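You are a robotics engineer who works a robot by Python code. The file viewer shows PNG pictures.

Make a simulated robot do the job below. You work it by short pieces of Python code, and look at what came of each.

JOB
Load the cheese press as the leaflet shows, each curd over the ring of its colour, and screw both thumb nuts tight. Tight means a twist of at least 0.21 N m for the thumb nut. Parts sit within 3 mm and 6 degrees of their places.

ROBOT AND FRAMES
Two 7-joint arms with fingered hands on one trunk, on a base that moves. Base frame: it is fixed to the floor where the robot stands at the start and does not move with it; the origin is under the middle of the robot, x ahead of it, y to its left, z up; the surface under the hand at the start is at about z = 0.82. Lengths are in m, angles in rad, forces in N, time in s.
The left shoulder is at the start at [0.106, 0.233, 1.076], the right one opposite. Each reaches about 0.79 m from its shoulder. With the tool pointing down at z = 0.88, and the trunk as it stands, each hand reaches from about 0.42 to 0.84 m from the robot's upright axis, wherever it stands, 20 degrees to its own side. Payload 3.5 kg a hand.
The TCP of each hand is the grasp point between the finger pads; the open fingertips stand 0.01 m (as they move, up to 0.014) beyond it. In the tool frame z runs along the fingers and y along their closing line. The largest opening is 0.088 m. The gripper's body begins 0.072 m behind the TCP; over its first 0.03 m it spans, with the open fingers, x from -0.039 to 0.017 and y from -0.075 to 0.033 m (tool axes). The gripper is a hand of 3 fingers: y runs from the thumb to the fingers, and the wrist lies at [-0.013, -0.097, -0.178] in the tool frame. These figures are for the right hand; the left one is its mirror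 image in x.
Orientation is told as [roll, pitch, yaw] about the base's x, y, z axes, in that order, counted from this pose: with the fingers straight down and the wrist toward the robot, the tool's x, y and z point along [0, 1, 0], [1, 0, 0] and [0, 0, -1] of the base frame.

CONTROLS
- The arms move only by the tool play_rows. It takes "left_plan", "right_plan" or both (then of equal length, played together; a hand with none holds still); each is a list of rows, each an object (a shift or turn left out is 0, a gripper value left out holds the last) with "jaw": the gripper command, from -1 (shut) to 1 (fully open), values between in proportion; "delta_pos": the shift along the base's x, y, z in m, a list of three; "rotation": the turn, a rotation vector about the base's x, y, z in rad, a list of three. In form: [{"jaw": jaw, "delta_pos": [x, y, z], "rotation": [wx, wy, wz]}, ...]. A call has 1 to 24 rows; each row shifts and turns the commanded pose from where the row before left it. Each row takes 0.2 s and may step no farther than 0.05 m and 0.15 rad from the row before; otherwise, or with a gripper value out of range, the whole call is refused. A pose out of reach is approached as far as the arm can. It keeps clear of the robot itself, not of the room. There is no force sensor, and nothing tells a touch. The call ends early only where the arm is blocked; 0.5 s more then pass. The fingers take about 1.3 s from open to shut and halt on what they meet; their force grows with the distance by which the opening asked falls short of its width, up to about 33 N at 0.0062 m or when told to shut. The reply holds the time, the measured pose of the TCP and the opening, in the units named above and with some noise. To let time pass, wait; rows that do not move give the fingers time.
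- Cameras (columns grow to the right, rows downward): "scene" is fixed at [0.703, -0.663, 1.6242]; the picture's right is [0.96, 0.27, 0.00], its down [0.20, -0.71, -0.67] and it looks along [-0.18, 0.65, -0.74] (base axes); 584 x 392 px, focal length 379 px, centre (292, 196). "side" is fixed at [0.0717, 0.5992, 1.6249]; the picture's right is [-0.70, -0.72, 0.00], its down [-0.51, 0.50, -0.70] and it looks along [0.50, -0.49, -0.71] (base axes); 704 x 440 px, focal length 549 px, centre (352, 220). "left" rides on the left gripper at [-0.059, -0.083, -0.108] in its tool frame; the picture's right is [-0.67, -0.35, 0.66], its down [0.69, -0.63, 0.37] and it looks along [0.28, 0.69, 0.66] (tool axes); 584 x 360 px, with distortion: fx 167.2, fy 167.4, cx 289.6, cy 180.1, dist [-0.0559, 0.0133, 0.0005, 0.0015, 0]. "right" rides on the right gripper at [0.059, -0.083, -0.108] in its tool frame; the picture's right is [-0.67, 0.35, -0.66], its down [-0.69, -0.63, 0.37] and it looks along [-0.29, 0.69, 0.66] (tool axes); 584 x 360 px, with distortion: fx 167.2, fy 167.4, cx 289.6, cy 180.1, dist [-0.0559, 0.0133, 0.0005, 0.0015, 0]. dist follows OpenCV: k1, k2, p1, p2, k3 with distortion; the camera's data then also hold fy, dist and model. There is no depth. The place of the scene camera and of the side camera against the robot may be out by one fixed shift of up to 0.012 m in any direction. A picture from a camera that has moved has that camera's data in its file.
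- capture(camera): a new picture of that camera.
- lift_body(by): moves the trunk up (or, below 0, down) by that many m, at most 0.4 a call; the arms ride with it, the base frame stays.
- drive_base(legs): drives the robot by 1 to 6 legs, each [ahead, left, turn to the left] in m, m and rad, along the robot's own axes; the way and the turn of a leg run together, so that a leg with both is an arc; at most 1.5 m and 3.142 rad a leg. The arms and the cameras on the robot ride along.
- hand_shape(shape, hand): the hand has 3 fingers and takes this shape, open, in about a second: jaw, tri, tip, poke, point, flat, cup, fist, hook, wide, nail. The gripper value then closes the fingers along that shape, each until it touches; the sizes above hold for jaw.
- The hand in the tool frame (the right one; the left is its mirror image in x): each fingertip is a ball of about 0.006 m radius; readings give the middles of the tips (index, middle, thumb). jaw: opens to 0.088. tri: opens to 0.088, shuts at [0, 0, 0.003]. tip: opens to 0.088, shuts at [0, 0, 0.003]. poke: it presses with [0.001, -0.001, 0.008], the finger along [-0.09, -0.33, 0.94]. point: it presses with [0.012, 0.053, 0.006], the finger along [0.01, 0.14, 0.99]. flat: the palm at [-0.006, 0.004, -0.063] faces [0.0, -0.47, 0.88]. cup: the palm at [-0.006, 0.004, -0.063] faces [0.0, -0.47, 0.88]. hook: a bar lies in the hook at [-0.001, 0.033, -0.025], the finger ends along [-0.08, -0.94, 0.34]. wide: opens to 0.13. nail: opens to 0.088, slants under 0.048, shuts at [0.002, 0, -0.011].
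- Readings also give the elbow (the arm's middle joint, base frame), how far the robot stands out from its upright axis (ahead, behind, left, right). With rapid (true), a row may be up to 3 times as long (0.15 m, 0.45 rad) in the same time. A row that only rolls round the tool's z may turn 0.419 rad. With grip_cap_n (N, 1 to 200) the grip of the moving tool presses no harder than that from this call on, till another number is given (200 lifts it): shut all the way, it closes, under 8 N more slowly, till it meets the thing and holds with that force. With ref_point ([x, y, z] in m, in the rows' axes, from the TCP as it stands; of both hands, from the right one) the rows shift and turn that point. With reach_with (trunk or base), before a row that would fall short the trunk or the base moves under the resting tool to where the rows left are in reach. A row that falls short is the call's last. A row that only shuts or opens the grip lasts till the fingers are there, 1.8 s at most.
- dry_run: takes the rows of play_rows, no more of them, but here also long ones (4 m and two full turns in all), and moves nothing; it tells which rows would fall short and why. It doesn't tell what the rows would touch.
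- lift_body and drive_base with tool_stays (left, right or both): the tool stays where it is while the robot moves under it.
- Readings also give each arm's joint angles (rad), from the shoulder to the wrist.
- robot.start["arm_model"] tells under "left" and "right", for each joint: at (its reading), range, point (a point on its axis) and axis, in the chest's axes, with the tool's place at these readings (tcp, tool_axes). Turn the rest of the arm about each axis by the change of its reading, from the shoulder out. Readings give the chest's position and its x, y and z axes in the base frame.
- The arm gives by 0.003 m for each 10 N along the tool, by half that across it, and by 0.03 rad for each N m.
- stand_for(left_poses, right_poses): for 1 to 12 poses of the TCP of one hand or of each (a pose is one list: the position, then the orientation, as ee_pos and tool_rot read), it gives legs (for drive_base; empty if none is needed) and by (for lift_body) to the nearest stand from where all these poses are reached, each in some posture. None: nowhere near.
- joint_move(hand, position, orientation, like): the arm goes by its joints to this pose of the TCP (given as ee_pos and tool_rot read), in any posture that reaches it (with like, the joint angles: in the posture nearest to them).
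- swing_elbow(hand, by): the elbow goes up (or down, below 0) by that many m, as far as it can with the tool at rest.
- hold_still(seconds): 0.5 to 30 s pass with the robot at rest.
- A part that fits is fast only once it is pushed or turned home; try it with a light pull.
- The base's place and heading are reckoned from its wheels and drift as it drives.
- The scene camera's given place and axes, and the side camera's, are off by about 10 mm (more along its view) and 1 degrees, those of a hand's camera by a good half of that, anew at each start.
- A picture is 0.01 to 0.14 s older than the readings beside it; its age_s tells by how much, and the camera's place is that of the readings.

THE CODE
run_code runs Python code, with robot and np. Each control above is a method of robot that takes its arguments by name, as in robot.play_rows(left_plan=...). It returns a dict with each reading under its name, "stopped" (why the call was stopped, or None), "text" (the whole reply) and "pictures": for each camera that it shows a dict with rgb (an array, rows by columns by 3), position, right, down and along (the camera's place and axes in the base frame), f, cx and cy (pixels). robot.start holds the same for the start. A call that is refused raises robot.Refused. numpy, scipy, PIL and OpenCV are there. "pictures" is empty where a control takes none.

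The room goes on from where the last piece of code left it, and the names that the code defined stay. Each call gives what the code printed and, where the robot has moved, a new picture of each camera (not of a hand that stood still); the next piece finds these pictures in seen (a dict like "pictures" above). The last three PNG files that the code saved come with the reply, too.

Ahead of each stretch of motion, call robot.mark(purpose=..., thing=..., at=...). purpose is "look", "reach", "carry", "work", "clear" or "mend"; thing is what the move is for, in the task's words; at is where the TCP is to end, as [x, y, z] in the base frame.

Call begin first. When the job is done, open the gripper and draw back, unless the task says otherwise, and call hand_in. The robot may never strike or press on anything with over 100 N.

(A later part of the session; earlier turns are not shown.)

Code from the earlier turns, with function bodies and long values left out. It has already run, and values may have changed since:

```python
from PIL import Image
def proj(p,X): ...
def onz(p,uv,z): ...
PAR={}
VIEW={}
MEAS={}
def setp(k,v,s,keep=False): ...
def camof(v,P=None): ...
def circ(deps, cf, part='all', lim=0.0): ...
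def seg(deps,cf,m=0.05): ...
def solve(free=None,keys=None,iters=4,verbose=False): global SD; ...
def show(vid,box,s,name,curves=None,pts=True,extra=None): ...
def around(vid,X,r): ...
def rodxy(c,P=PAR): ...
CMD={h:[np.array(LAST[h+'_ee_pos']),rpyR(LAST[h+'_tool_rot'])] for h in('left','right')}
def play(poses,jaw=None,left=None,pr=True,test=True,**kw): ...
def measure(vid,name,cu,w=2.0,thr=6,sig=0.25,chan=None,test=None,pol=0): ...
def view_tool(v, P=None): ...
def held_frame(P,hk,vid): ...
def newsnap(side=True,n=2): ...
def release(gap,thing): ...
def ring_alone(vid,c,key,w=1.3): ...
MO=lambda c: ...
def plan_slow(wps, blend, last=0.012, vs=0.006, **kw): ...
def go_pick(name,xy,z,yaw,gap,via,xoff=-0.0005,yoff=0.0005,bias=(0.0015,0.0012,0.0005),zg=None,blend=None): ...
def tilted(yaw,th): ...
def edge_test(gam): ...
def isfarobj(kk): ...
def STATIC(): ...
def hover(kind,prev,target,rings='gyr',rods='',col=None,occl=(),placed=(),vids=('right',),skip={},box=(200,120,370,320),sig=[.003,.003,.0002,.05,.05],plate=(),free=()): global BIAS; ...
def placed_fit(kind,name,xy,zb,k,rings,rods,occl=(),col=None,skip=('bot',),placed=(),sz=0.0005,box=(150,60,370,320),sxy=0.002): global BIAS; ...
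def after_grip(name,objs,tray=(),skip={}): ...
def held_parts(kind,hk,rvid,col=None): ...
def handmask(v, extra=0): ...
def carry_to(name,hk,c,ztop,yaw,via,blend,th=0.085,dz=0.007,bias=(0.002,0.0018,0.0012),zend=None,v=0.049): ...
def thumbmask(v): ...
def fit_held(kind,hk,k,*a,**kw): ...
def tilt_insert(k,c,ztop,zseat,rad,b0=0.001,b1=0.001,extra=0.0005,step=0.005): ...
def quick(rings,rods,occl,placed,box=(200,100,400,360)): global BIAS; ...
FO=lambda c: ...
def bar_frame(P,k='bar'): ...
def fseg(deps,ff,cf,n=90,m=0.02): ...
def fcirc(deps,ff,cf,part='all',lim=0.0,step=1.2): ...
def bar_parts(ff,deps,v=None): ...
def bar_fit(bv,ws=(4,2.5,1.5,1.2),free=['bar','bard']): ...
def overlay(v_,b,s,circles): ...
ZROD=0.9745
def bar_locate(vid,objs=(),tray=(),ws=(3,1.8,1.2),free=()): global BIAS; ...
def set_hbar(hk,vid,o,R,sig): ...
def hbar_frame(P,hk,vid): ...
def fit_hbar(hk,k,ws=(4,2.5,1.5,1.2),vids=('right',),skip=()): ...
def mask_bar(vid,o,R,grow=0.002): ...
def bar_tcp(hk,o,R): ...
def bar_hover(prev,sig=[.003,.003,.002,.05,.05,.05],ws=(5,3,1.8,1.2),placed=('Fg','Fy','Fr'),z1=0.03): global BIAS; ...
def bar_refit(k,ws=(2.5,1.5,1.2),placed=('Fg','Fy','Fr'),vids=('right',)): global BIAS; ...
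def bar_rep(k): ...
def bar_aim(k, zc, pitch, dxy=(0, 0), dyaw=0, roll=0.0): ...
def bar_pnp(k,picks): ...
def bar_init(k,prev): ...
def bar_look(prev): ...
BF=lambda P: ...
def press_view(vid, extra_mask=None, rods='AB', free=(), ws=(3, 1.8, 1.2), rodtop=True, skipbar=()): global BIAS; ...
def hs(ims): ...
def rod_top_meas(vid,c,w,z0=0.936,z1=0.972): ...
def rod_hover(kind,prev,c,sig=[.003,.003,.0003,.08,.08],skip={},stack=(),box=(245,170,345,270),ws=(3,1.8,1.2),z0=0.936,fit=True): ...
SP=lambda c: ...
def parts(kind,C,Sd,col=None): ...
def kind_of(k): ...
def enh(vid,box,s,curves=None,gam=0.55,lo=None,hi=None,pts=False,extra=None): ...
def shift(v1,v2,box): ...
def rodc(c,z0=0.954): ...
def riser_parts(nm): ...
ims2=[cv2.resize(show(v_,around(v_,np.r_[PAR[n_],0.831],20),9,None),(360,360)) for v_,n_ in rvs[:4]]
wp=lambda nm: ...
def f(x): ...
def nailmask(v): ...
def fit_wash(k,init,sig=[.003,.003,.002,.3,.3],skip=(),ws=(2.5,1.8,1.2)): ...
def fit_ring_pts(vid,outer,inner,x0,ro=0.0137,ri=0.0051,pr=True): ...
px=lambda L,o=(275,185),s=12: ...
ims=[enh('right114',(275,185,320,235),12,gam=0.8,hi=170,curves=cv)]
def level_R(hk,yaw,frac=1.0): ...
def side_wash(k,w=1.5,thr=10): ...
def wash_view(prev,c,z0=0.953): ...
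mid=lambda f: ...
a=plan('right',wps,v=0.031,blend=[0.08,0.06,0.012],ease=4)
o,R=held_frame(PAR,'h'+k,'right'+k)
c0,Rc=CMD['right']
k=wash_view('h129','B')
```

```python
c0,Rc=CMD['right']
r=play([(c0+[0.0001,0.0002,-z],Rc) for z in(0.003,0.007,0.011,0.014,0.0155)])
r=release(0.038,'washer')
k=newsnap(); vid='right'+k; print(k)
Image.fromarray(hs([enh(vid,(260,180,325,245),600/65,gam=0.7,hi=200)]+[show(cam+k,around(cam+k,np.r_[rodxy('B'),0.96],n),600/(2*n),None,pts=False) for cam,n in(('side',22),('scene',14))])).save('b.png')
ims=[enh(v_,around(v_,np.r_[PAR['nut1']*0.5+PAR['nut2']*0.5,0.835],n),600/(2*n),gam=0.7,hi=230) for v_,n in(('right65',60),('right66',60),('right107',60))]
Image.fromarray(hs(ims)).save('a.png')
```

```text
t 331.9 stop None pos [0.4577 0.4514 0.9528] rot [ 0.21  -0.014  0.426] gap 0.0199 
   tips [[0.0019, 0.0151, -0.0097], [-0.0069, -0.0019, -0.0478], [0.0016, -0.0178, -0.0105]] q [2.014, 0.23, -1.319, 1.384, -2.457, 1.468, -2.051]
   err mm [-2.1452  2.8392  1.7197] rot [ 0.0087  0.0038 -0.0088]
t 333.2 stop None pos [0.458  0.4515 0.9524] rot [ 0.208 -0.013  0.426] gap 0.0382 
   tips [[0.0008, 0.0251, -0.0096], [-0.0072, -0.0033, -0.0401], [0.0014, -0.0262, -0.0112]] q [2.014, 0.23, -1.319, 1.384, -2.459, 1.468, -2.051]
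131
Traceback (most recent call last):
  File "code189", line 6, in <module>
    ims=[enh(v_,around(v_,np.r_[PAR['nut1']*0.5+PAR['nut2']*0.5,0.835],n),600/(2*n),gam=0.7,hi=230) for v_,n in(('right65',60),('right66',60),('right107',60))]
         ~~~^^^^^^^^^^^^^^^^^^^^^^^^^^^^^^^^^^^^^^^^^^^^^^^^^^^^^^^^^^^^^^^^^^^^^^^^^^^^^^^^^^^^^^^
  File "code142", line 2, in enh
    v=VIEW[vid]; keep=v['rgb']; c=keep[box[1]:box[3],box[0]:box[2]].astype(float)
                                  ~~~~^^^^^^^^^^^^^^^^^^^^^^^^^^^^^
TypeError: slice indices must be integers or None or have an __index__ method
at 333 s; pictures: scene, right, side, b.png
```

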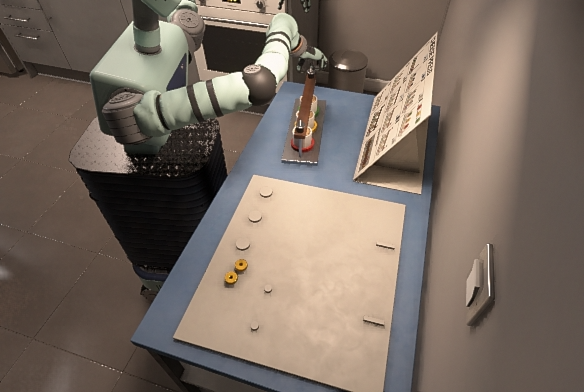

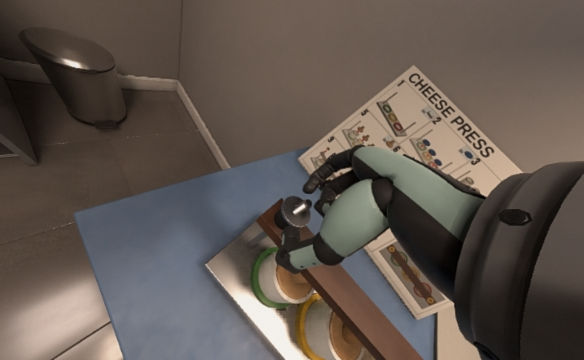

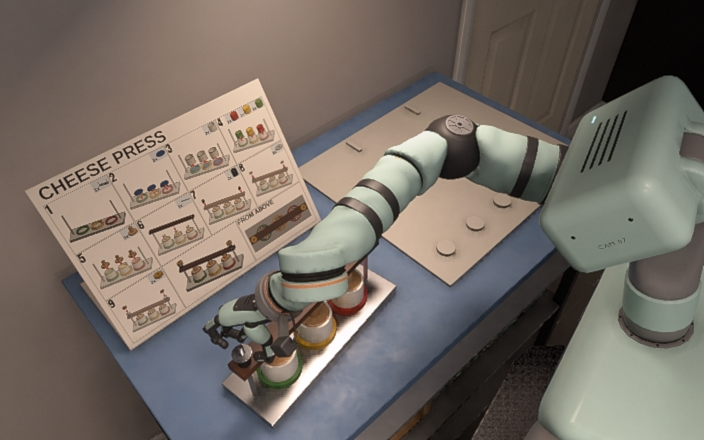

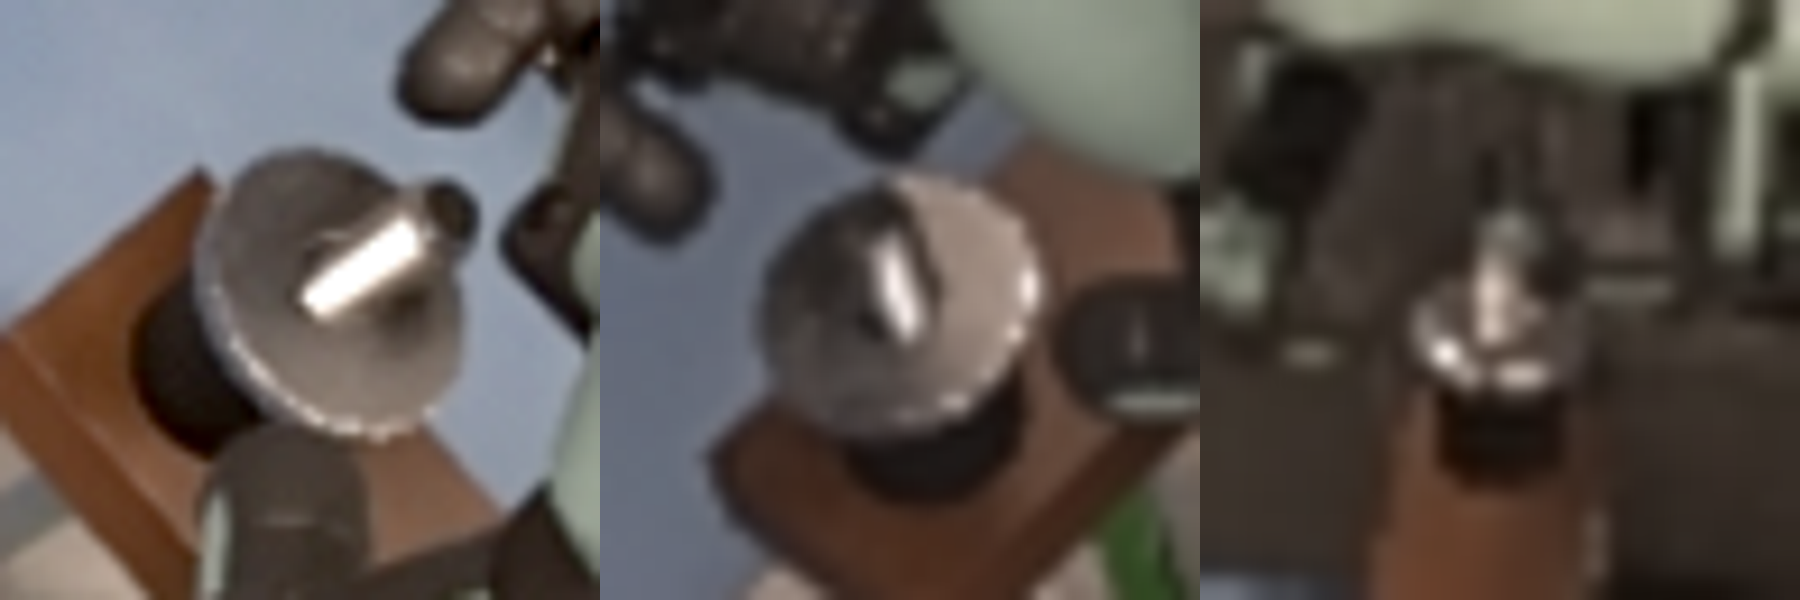

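```python
ar=lambda v_,p,n:[int(round(x)) for x in around(v_,p,n)]
cand=[]
for v_ in VIEW:
    if VIEW[v_]['cam']!='right' or 'v_'+v_ not in PAR: continue
    q=camof(VIEW[v_]); X=np.r_[PAR['nut1'],0.835]; dv=X-q['position']; cs=dv@q['R'][:,2]/np.linalg.norm(dv)
    if cs>0.4:
        uv=proj(q,X[None])[0]
        if 10<uv[0]<574 and 10<uv[1]<350: cand.append((round(np.linalg.norm(dv),3),v_,uv.round(),round(cs,2)))
cand.sort(key=lambda c:c[0]); print(cand[:14])
ims=[enh(c[1],ar(c[1],np.r_[PAR['nut1']*0.5+PAR['nut2']*0.5,0.835],50),6,gam=0.7,hi=230) for c in cand[:6]]
Image.fromarray(np.vstack([hs(ims[:3]),hs(ims[3:])])).save('a.png')
```

```text
[(np.float64(0.102), 'right107', array([214., 315.]), np.float64(0.72)), (np.float64(0.103), 'right108', array([214., 317.]), np.float64(0.72)), (np.float64(0.114), 'right109', array([207., 307.]), np.float64(0.73)), (np.float64(0.116), 'right106', array([207., 310.]), np.float64(0.72)), (np.float64(0.171), 'right65', array([ 16., 203.]), np.float64(0.5)), (np.float64(0.193), 'right15', array([335., 244.]), np.float64(0.9)), (np.float64(0.197), 'right71', array([289., 340.]), np.float64(0.71)), (np.float64(0.203), 'right14', array([322., 247.]), np.float64(0.91)), (np.float64(0.407), 'right0', array([180., 277.]), np.float64(0.74))]
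at 333 s; pictures: a.png
```

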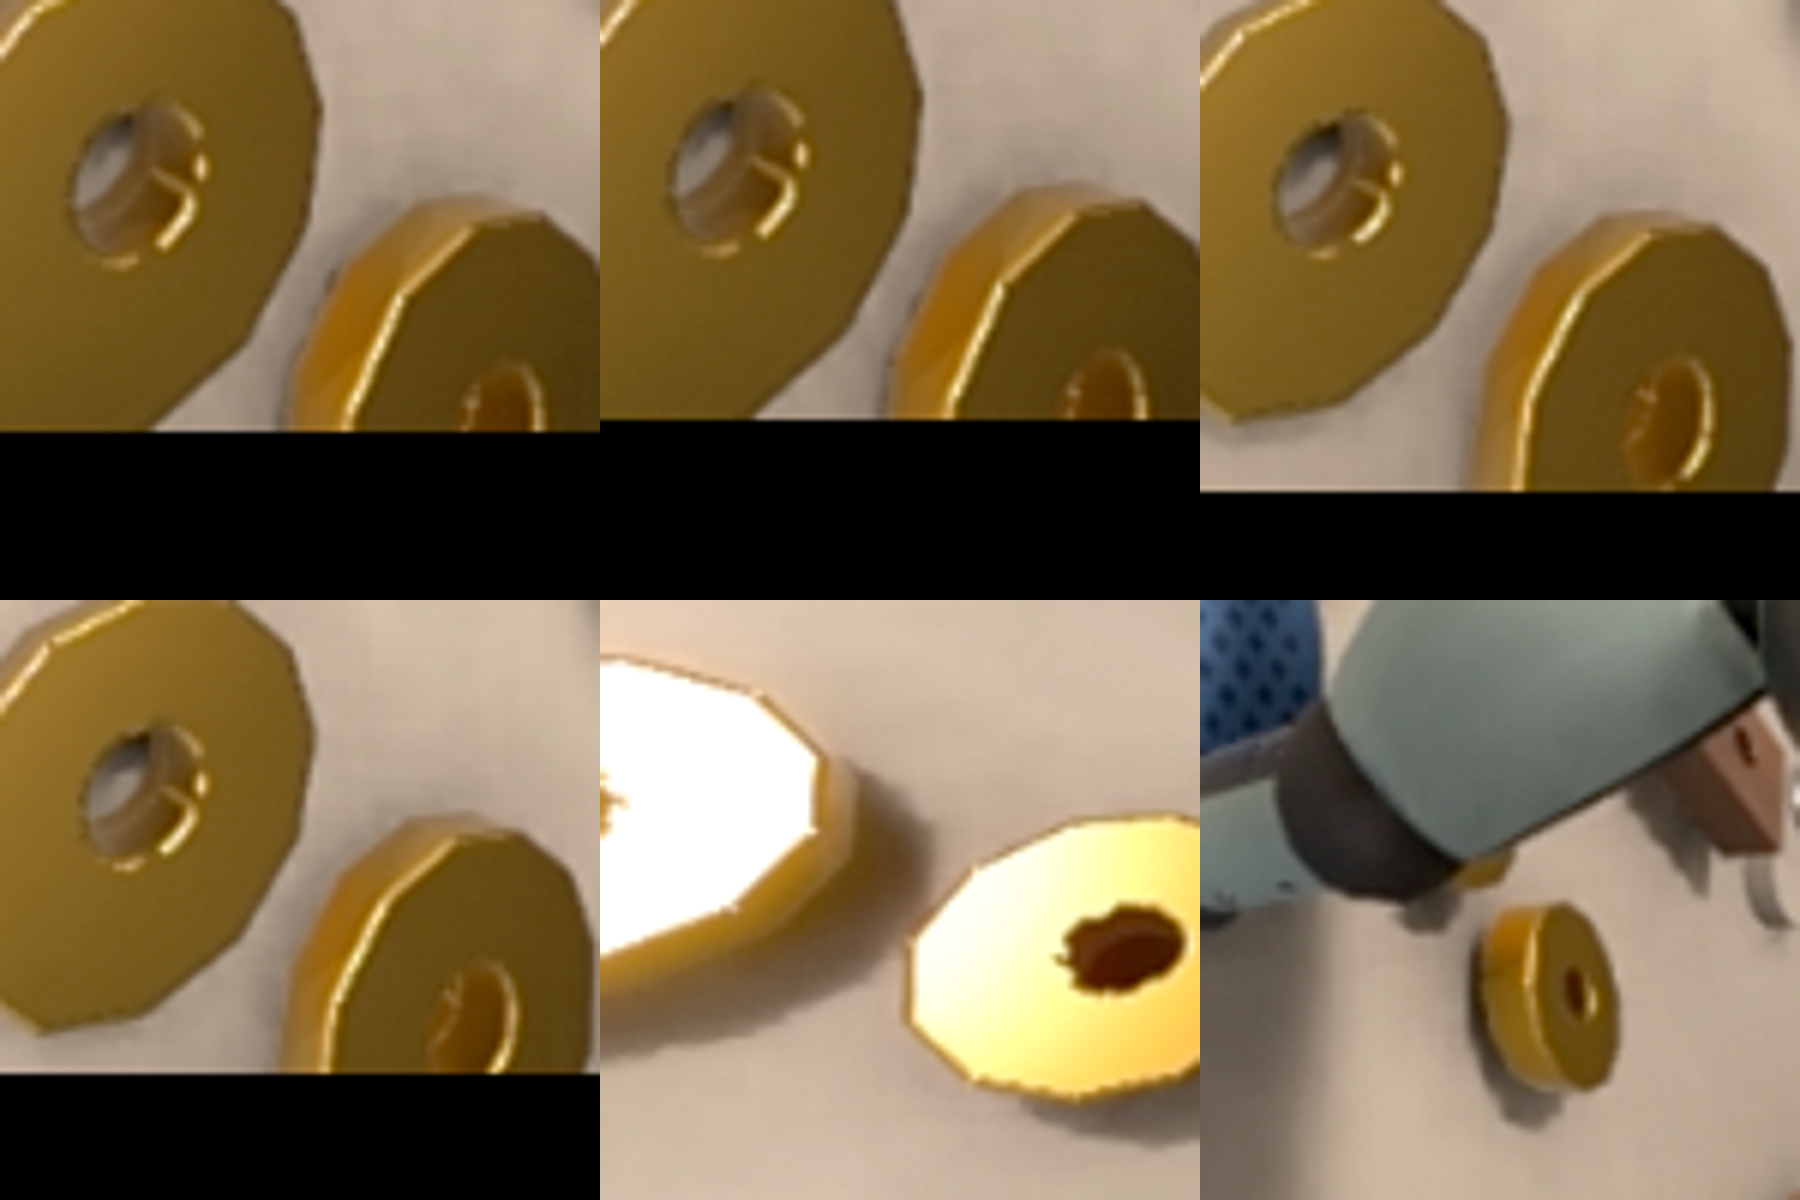

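```python
def nut_parts(ff,deps,vid,dims='nd',grow=0):
    # ff(P)->(origin at the bottom centre, axes, phase); outline + top edges + hole
    v=VIEW[vid]; o,R,ph=ff(PAR); cam=R.T@(camof(v)['position']-o); Rn,h,rh=PAR[dims]; out={}; dp=list(deps)+[dims]
    F=lambda P:ff(P)[:2]
    def V(P,i,top): 
        a=ff(P)[2]+i*np.pi/6; return (P[dims][0]*np.cos(a),P[dims][0]*np.sin(a),P[dims][1] if top else 0)
    fr=[]
    for i in range(12):
        a=ph+(i+0.5)*np.pi/6; fr.append(cam[0]*np.cos(a)+cam[1]*np.sin(a)-Rn*np.cos(np.pi/12))
    for i in range(12):
        def mk(i,top):
            def cf(P):
                o,R,_=ff(P); return o+R@V(P,i,top),o+R@V(P,i+1,top)
            return seg(dp,cf,m=0.15)
        if fr[i]<0: out['t%d'%i]=(mk(i,True),dict(thr=6))
        else:
            out['b%d'%i]=(mk(i,False),dict(thr=6,sig=0.4))
        if (fr[i]<0)!=(fr[i-1]<0):
            def cf(P,i=i):
                o,R,_=ff(P); return o+R@V(P,i,False),o+R@V(P,i,True)
            out['v%d'%i]=(seg(dp,cf,m=0.2),dict(thr=6))
    out['hole']=(fcirc(dp,F,lambda P:(0,0,P[dims][1],P[dims][2]),'near',0.1),dict(thr=8))
    return out
def tray_nut(n): return lambda P:(np.r_[P[n][:2],P['nz'][0]],np.eye(3),P[n+'p'][0])
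setp('nd',[0.015,0.011,0.0043],[.002,.003,.001]); setp('nz',[0.8267],0.003)
# phase from corners in right107
q=camof(VIEW['right107']); b=ar('right107',np.r_[PAR['nut1']*0.5+PAR['nut2']*0.5,0.835],50)
for n,L in(('nut1',[(322,105),(310,225),(245,348),(295,10)]),('nut2',[(405,295),(475,225),(545,215)])):
    X=np.array([onz(q,(b[0]+u/6,b[1]+v/6),0.8385)[0] for u,v in L])[:,:2]-PAR[n]
    print(n,np.linalg.norm(X,axis=1),np.degrees(np.arctan2(X[:,1],X[:,0]))%30)
    setp(n+'p',[np.angle(np.exp(12j*np.arctan2(X[:,1],X[:,0])).mean())/12],0.1)
ims=[]
for v_ in('right109','right106','right15'):
    cv=[cu for n in('nut1','nut2') for nm,(cu,_) in nut_parts(tray_nut(n),[n,n+'p','nz'],v_).items()]
    ims.append(enh(v_,ar(v_,np.r_[PAR['nut1']*0.5+PAR['nut2']*0.5,0.835],75),4,gam=0.7,hi=230,curves=cv))
Image.fromarray(hs(ims)).save('a.png')
```

```text
nut1 [0.0152 0.0157 0.0158 0.0152] [27.6367 27.535  27.6747 27.2653]
nut2 [0.014  0.0145 0.0151] [27.5052 25.7079 24.6447]
at 333 s; pictures: a.png
```

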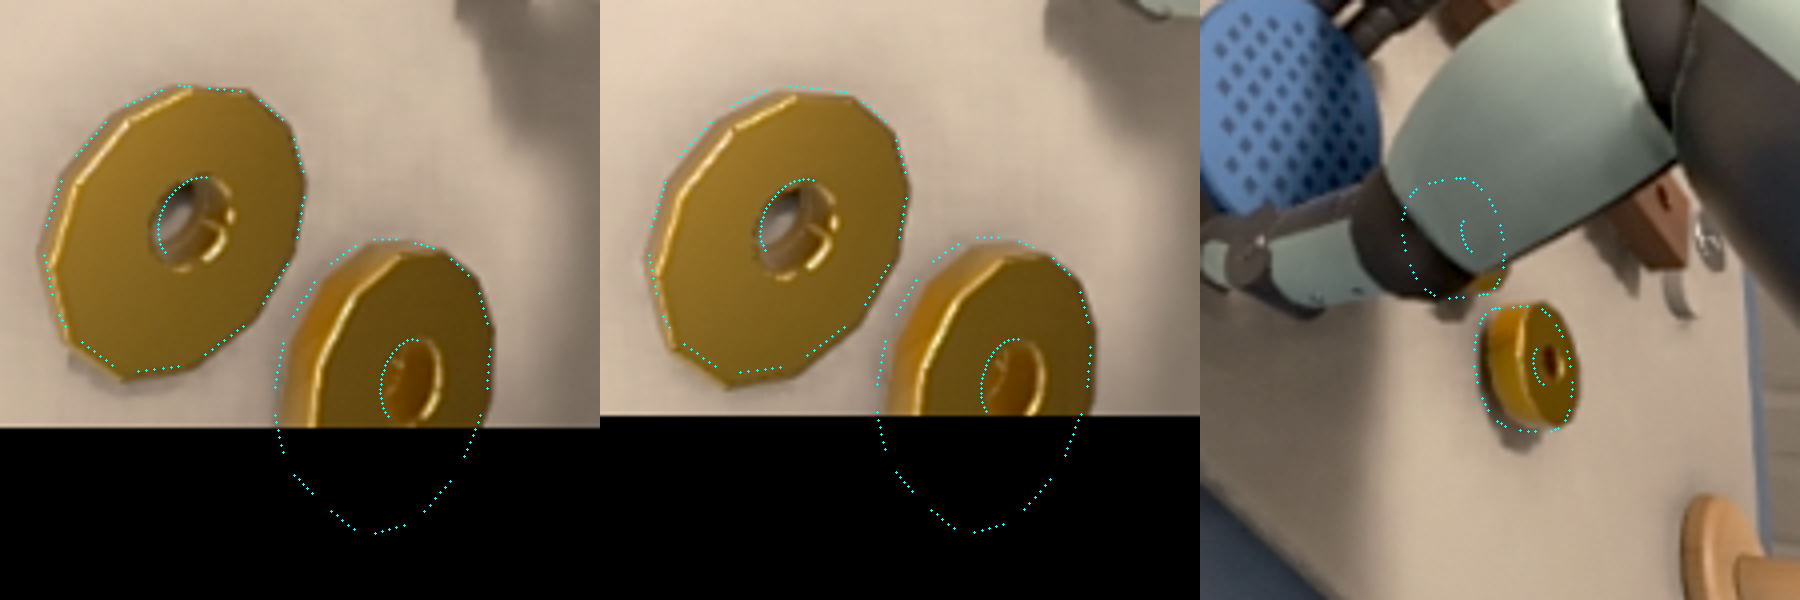

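```python
print([k for k in MEAS if 'nut' in k[1]])
for kk in [k for k in MEAS if 'nut' in k[1]]: MEAS.pop(kk)
setp('nd',[0.0152,0.009,0.0043],[.002,.003,.001]); setp('nz',[0.830],0.003)
setp('nut1',PAR['nut1'],0.003); setp('nut2',PAR['nut2'],0.003)
NV_=[('right107','12'),('right109','12'),('right106','12'),('right15','2'),('right14','2'),('right65','12'),('right71','1')]
sat=lambda I:(I[...,0]-I[...,2])/(I.sum(-1)/3+20)*100
for w in(3,2,1.2):
    for v_,ns in NV_:
        m=VIEW[v_].pop('mask',None)
        for n in ns:
            n='nut'+n
            for nm,(cu,kw) in nut_parts(tray_nut(n),[n,n+'p','nz'],v_).items():
                if nm=='hole': measure(v_,n+nm,cu,w,**kw)
                else: measure(v_,n+nm,cu,w,chan=(lambda I:I[...,2]),thr=8,sig=kw.get('sig',0.25))
        if m is not None: VIEW[v_]['mask']=m
    e=solve(['nut1','nut2','nut1p','nut2p','nz','nd']); print(e,{k:PAR[k] for k in['nut1','nut2','nut1p','nut2p','nz','nd']})
print(SD)
ims=[enh(v_,ar(v_,np.r_[PAR['nut1']*0.5+PAR['nut2']*0.5,0.835] if n>30 else np.r_[PAR['nut2'],0.834],n),300/n,gam=0.7,hi=230,pts=True) for v_,n in(('right109',75),('right65',75),('right15',25))]
ims2=[enh(v_,ar(v_,np.r_[PAR[c],0.834],n),300/n,gam=0.6,hi=200,pts=False) for v_,c,n in(('right14','nut2',25),('right71','nut1',25),('right15','nut2',25))]
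Image.fromarray(np.vstack([hs(ims),hs(ims2)])).save('a.png')
```

```text
[('scene0', 'nut1top'), ('scene0', 'nut2top'), ('side0', 'nut1top'), ('side0', 'nut2top'), ('right0', 'nut1top'), ('right0', 'nut2top'), ('side1', 'nut1top'), ('side1', 'nut2top')]
0.4035913928757612 {'nut1': array([ 0.458 , -0.2302]), 'nut2': array([ 0.4473, -0.268 ]), 'nut1p': array([-0.0246]), 'nut2p': array([-0.0171]), 'nz': array([0.8313]), 'nd': array([0.0148, 0.0093, 0.0044])}
0.3785560792781081 {'nut1': array([ 0.4579, -0.2301]), 'nut2': array([ 0.4474, -0.2679]), 'nut1p': array([-0.0149]), 'nut2p': array([0.0038]), 'nz': array([0.8317]), 'nd': array([0.0148, 0.009 , 0.0044])}
0.3221072669235664 {'nut1': array([ 0.4579, -0.2301]), 'nut2': array([ 0.4474, -0.2679]), 'nut1p': array([-0.0141]), 'nut2p': array([0.0008]), 'nz': array([0.8319]), 'nd': array([0.0148, 0.0089, 0.0045])}
{'nd': array([0.    , 0.0001, 0.    ]), 'nut1': array([0., 0.]), 'nut1p': array([0.0071]), 'nut2': array([0., 0.]), 'nut2p': array([0.0092]), 'nz': array([0.0001])}
Traceback (most recent call last):
  File "code193", line 18, in <module>
    ims=[enh(v_,ar(v_,np.r_[PAR['nut1']*0.5+PAR['nut2']*0.5,0.835] if n>30 else np.r_[PAR['nut2'],0.834],n),300/n,gam=0.7,hi=230,pts=True) for v_,n in(('right109',75),('right65',75),('right15',25))]
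         ~~~^^^^^^^^^^^^^^^^^^^^^^^^^^^^^^^^^^^^^^^^^^^^^^^^^^^^^^^^^^^^^^^^^^^^^^^^^^^^^^^^^^^^^^^^^^^^^^^^^^^^^^^^^^^^^^^^^^^^^^^^^^^^^^
  File "code142", line 3, in enh
    lo=np.percentile(c,0.5) if lo is None else lo; hi=np.percentile(c,90) if hi is None else hi
       ~~~~~~~~~~~~~^^^^^^^
IndexError: index -1 is out of bounds for axis 0 with size 0
at 333 s; pictures: none, as the robot has not moved
```

```python
ims=[enh(v_,ar(v_,np.r_[PAR['nut1']*0.5+PAR['nut2']*0.5,0.835] if n>30 else np.r_[PAR['nut2'],0.834],n),300/n,gam=0.7,lo=0,hi=230,pts=True) for v_,n in(('right109',75),('right65',75),('right15',25))]
ims2=[enh(v_,ar(v_,np.r_[PAR[c],0.834],n),300/n,gam=0.6,lo=0,hi=200,pts=False) for v_,c,n in(('right14','nut2',25),('right71','nut1',25),('right15','nut2',25))]
Image.fromarray(np.vstack([hs(ims),hs(ims2)])).save('a.png')
ims=[enh(v_,ar(v_,np.r_[PAR['nut1']*0.5+PAR['nut2']*0.5,0.835],n),300/n,gam=0.7,lo=0,hi=230,pts=False) for v_,n in(('side131',22),('scene131',22),('right0',22))]
Image.fromarray(hs(ims)).save('b.png')
```

```text
at 333 s; pictures: a.png, b.png
```

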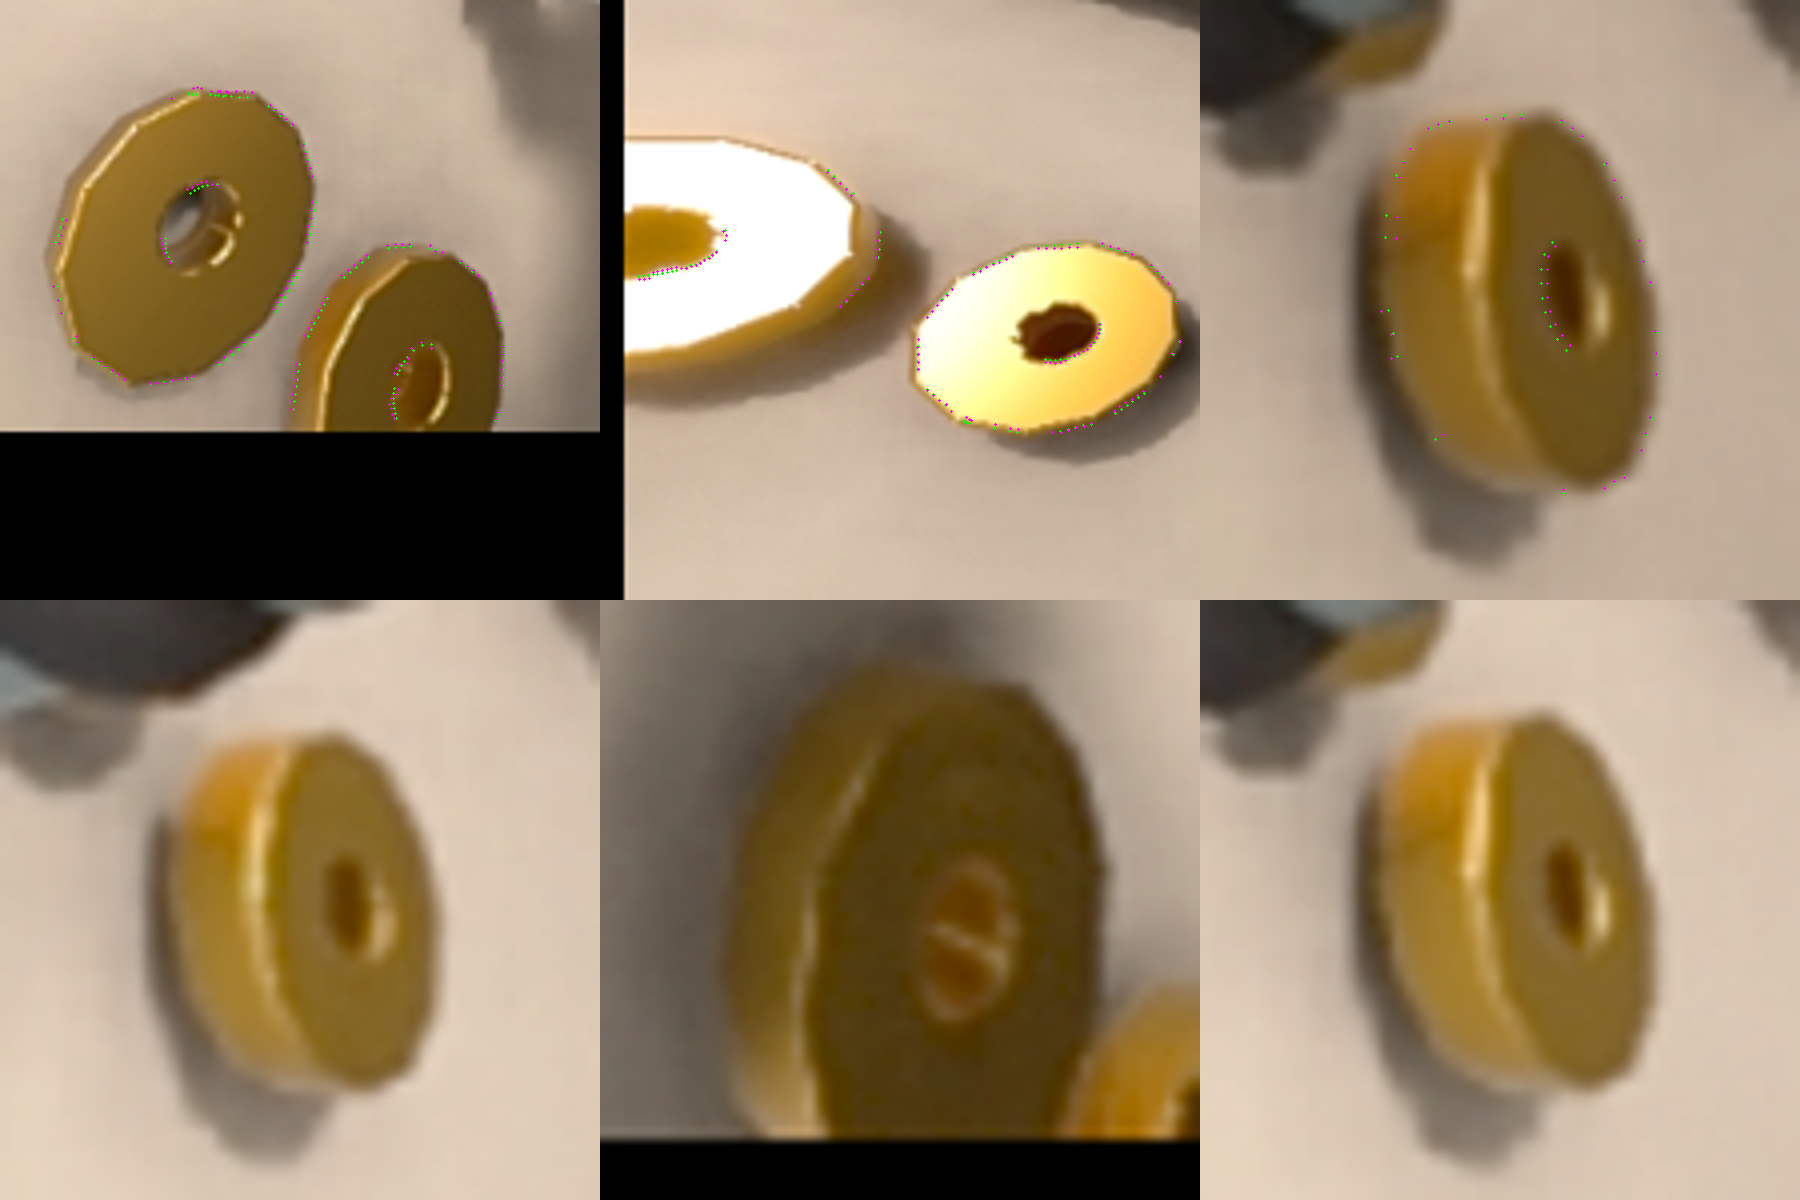

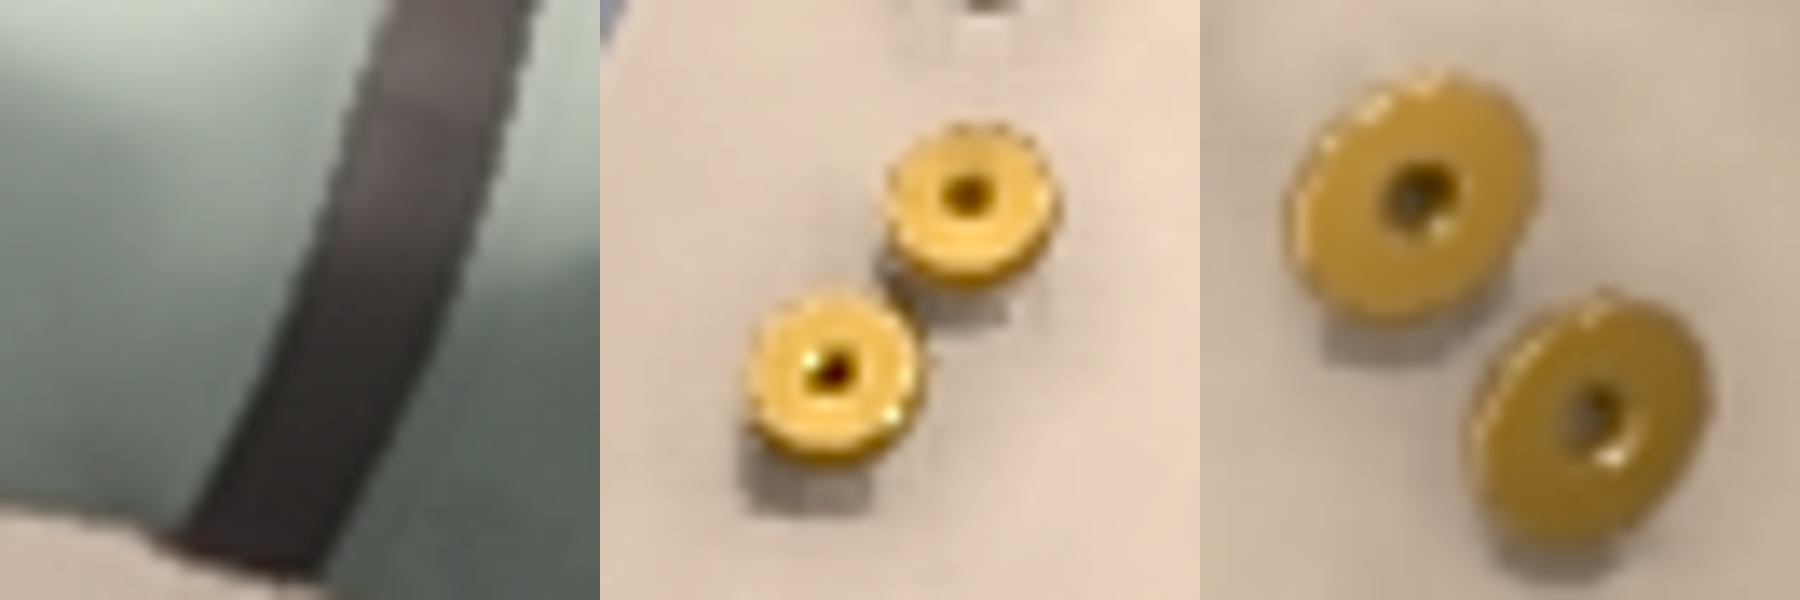

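```python
ims=[]
for v_ in('right107','right109'):
    cv=[circ([],lambda P,z=z:(*P['nut1'],z,0.0042)) for z in(0.8408,0.831,0.8267)]
    ims.append(enh(v_,ar(v_,np.r_[PAR['nut1'],0.837],20),15,gam=0.7,lo=0,hi=180,curves=cv))
ims.append(enh('right107',ar('right107',np.r_[PAR['nut1'],0.837],20),15,gam=0.7,lo=0,hi=180))
Image.fromarray(hs(ims)).save('a.png')
a1=show('side125',(115,280,195,345),9,None,pts=False)
a2=show('right116',(172,35,232,100),9,None,pts=False)
Image.fromarray(hs([a1,a2])).save('b.png') if 'side125' in VIEW else None
```

```text
Traceback (most recent call last):
  File "code195", line 7, in <module>
    a1=show('side125',(115,280,195,345),9,None,pts=False)
  File "code12", line 122, in show
    v=VIEW[vid]; box=[int(round(b)) for b in box]
      ~~~~^^^^^
KeyError: 'side125'
at 333 s; pictures: a.png
```

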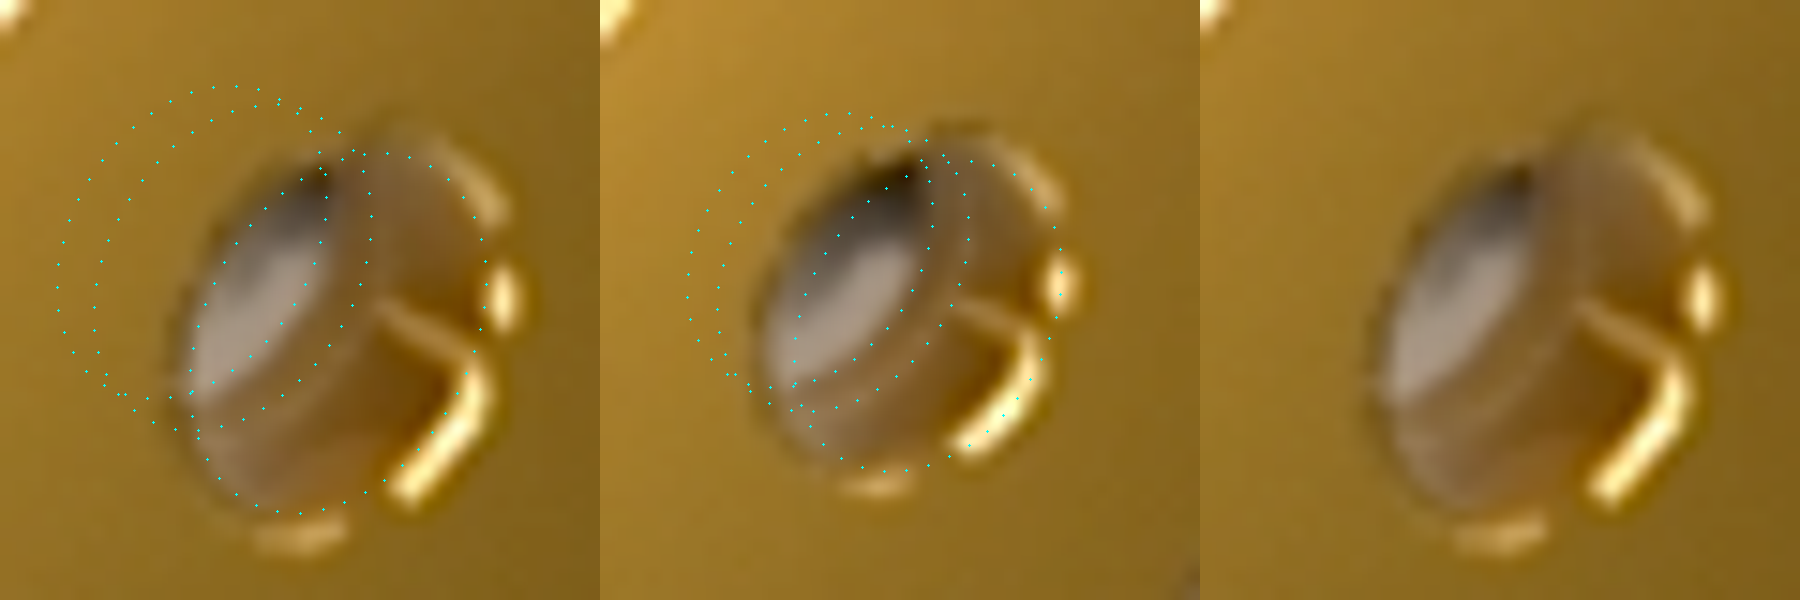

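```python
for kk in sorted([k for k in PAR if k[0]=='h' and k[1:].isdigit()],key=lambda s:int(s[1:]))[-32:]:
    v=VIEW.get('right'+kk[1:]); 
    if v is not None: print(kk,PAR[kk],v['reading']['right_finger_gap'],v['reading']['right_fingertips'],v['cmd'][0], 'side'+kk[1:] in VIEW)
```

```text
h77 [-0.0017 -0.0004  0.0031  0.0319  0.0175  0.0324] 0.0243 [[0.0055, 0.0176, 0.0036], [-0.011, 0.018, 0.0042], [-0.0002, -0.0224, 0.0034]] [0.4781 0.3109 0.992 ] True
h78 [-0.0018 -0.0005  0.0031  0.0336  0.014   0.0315] 0.0243 [[0.0055, 0.0176, 0.0036], [-0.011, 0.018, 0.0042], [-0.0002, -0.0224, 0.0034]] [0.4779 0.3104 0.9843] True
h79 [-0.0014  0.0002  0.0023  0.0373  0.0168  0.0329] 0.0262 [[0.0053, 0.0174, 0.0034], [-0.0078, 0.0177, 0.0024], [0.0003, -0.0212, 0.0017]] [0.4778 0.3106 0.9333] True
h82 [-0.0036  0.0024  0.015   0.0035 -0.0048] 0.0133 [[0.0053, 0.0113, 0.0027], [-0.0085, 0.0123, 0.0035], [0.0, -0.0138, 0.0021]] [ 0.6265 -0.0439  0.8396] True
h83 [-0.005   0.0017  0.0148  0.0371 -0.0016] 0.0134 [[0.0054, 0.0095, 0.0031], [-0.0094, 0.0116, 0.0028], [-0.0013, -0.0135, 0.0026]] [0.4556 0.4504 0.9945] True
h84 [-0.0047  0.0019  0.0147  0.0266 -0.006 ] 0.0134 [[0.0054, 0.0095, 0.0031], [-0.0094, 0.0116, 0.0028], [0.0001, -0.013, 0.0025]] [0.4554 0.451  0.9813] True
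h85 [-0.005   0.0025  0.0145 -0.0639 -0.0475] 0.0131 [[0.0054, 0.0095, 0.0031], [-0.0094, 0.0116, 0.0028], [0.0001, -0.013, 0.0025]] [0.4563 0.451  0.9464] True
h88 [-0.0012 -0.0008  0.0148 -0.0007 -0.0021] 0.0131 [[0.0047, 0.0124, 0.004], [-0.01, 0.0088, 0.0023], [0.0002, -0.0162, 0.0027]] [0.7874 0.0459 0.8419] True
h89 [-0.0017  0.0007  0.0148  0.0118 -0.0096] 0.0113 [[0.0069, 0.0116, 0.0027], [-0.0092, 0.0092, 0.0034], [0.0007, -0.0138, 0.0035]] [0.4966 0.1716 0.9943] True
h90 [-0.0017  0.0008  0.0148  0.0177 -0.0138] 0.0113 [[0.0069, 0.0116, 0.0027], [-0.0092, 0.0092, 0.0034], [0.0007, -0.0138, 0.0035]] [0.4968 0.1704 0.9902] True
h91 [-0.0017  0.0008  0.0148  0.017  -0.0099] 0.0114 [[0.0069, 0.0116, 0.0027], [-0.0092, 0.0092, 0.0034], [0.0007, -0.0138, 0.0035]] [0.4963 0.1707 0.9828] True
h97 [ 0.0028  0.0009 -0.0014  0.      0.    ] 0.0209 [[0.0028, 0.0158, -0.01], [-0.0078, -0.0029, -0.0456], [0.001, -0.0177, -0.0111]] [ 0.642  -0.3417  0.8388] True
h99 [ 0.0028  0.0009 -0.0014  0.      0.    ] 0.0 [[0.0045, 0.0019, -0.0106], [-0.0064, -0.0026, -0.0474], [0.0019, -0.0064, -0.0117]] [0.46   0.4445 0.9791] True
h104 [ 0.0005 -0.     -0.0029 -0.0159 -0.0039] 0.034 [[0.0012, 0.0233, -0.0109], [-0.0081, -0.0027, -0.0389], [0.0008, -0.0226, -0.011]] [ 0.6449 -0.3162  0.8234] True
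h105 [-0.      0.0014 -0.0034 -0.0162 -0.0042] 0.023 [[0.0022, 0.0169, -0.0115], [-0.0084, -0.003, -0.0457], [0.0012, -0.0184, -0.0123]] [ 0.6449 -0.3158  0.8203] True
h109 [-0.0001  0.0013 -0.0076 -0.2255 -0.7832] 0.0113 [[0.0033, 0.0091, -0.011], [-0.008, -0.0029, -0.0459], [0.0014, -0.0126, -0.012]] [ 0.5366 -0.2708  0.8357] True
h112 [ 0.0004 -0.0016 -0.0027 -0.0153 -0.0037] 0.0345 [[0.0012, 0.0227, -0.0108], [-0.0068, -0.0041, -0.0386], [-0.0003, -0.0241, -0.0124]] [ 0.5769 -0.2413  0.8236] False
h113 [-0.0007  0.0019 -0.0031 -0.0158 -0.0038] 0.0227 [[0.0021, 0.0167, -0.0109], [-0.0076, -0.003, -0.0447], [0.0016, -0.0175, -0.0117]] [ 0.5766 -0.2406  0.8199] False
h114 [-0.0006  0.001  -0.0031  0.025  -0.14  ] 0.0217 [[0.0021, 0.0159, -0.0108], [-0.0071, -0.0018, -0.0488], [0.0016, -0.0175, -0.0117]] [ 0.5766 -0.2406  0.8439] False
h116 [-0.0006  0.0006 -0.0026  0.0095 -0.3145] 0.0207 [[0.0021, 0.0159, -0.0108], [-0.0071, -0.0018, -0.0488], [0.0028, -0.0186, -0.0107]] [0.4964 0.1702 0.9775] True
h117 [-0.0006  0.0007 -0.0023 -0.0217 -0.1036] 0.0207 [[0.0021, 0.0159, -0.0108], [-0.0071, -0.0018, -0.0488], [0.0019, -0.0188, -0.0108]] [0.496  0.1692 0.971 ] True
h118 [-0.001   0.0007 -0.002  -0.0231 -0.1565] 0.0206 [[0.0028, 0.015, -0.0105], [-0.0071, -0.0018, -0.0488], [0.0019, -0.0188, -0.0108]] [0.496 0.17  0.967] True
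h119 [-0.001   0.0008 -0.002  -0.0084 -0.1387] 0.0207 [[0.0028, 0.015, -0.0105], [-0.0071, -0.0018, -0.0488], [0.0019, -0.0188, -0.0108]] [0.4966 0.1703 0.952 ] True
h122 [-0.0001  0.0007 -0.0029 -0.0179 -0.0021] 0.0333 [[0.0013, 0.022, -0.0098], [-0.0065, -0.0033, -0.0403], [-0.0001, -0.023, -0.0119]] [ 0.5866 -0.3906  0.8236] False
h123 [-0.0001  0.0012 -0.0034 -0.0178 -0.0019] 0.0341 [[0.0011, 0.022, -0.0107], [-0.0065, -0.0033, -0.0403], [0.0002, -0.023, -0.0111]] [ 0.5867 -0.3911  0.8205] False
h124 [-0.0003  0.0016 -0.0035 -0.0182 -0.0023] 0.0229 [[0.0018, 0.0158, -0.011], [-0.0076, -0.0031, -0.0448], [0.001, -0.0181, -0.012]] [ 0.5867 -0.3911  0.8205] False
h125 [-0.0006  0.001  -0.003   0.     -0.14  ] 0.0217 [[0.0018, 0.0158, -0.011], [-0.0069, -0.0019, -0.0478], [0.0008, -0.0175, -0.011]] [ 0.5867 -0.3911  0.8445] False
h126 [-0.0002  0.0004 -0.002   0.0209 -0.2875] 0.0203 [[0.002, 0.0156, -0.01], [-0.0069, -0.0019, -0.0478], [0.0008, -0.0175, -0.011]] [0.59  0.    0.905] False
h127 [-0.0002  0.0004 -0.002   0.0199 -0.2865] 0.0203 [[0.002, 0.0156, -0.01], [-0.0069, -0.0019, -0.0478], [0.0008, -0.0175, -0.011]] [0.59  0.    0.905] False
h128 [-0.0002  0.0003 -0.0016 -0.014  -0.39  ] 0.0206 [[0.0014, 0.0151, -0.0109], [-0.0069, -0.0019, -0.0478], [0.0024, -0.0182, -0.0106]] [0.4595 0.4481 0.9781] True
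h129 [-0.0003  0.0005 -0.0017 -0.0407 -0.3007] 0.0206 [[0.0014, 0.0151, -0.0109], [-0.0069, -0.0019, -0.0478], [0.0024, -0.0182, -0.0106]] [0.4597 0.4475 0.9711] True
h130 [-0.0006  0.0006 -0.0016 -0.0387 -0.3392] 0.0206 [[0.0014, 0.0151, -0.0109], [-0.0069, -0.0019, -0.0478], [0.0024, -0.0182, -0.0106]] [0.4597 0.4484 0.9666] True
at 333 s; pictures: none, as the robot has not moved
```

```python
ims=[]
for kk in('90','84','78'):
    T,R=view_tool('right'+kk)
    pts=np.array([T+R@np.array([0,y,z]) for y in(-0.02,0,0.02) for z in(0.003,-0.017)])
    ims.append([show(cam+kk,around(cam+kk,T+R@np.array([0,0,-0.015]),n),450/(2*n),None,pts=False,extra=pts) for cam,n in(('side',35),('scene',25),('right',60))])
Image.fromarray(np.vstack([hs(i) for i in ims])).save('a.png')
```

```text
at 333 s; pictures: a.png
```

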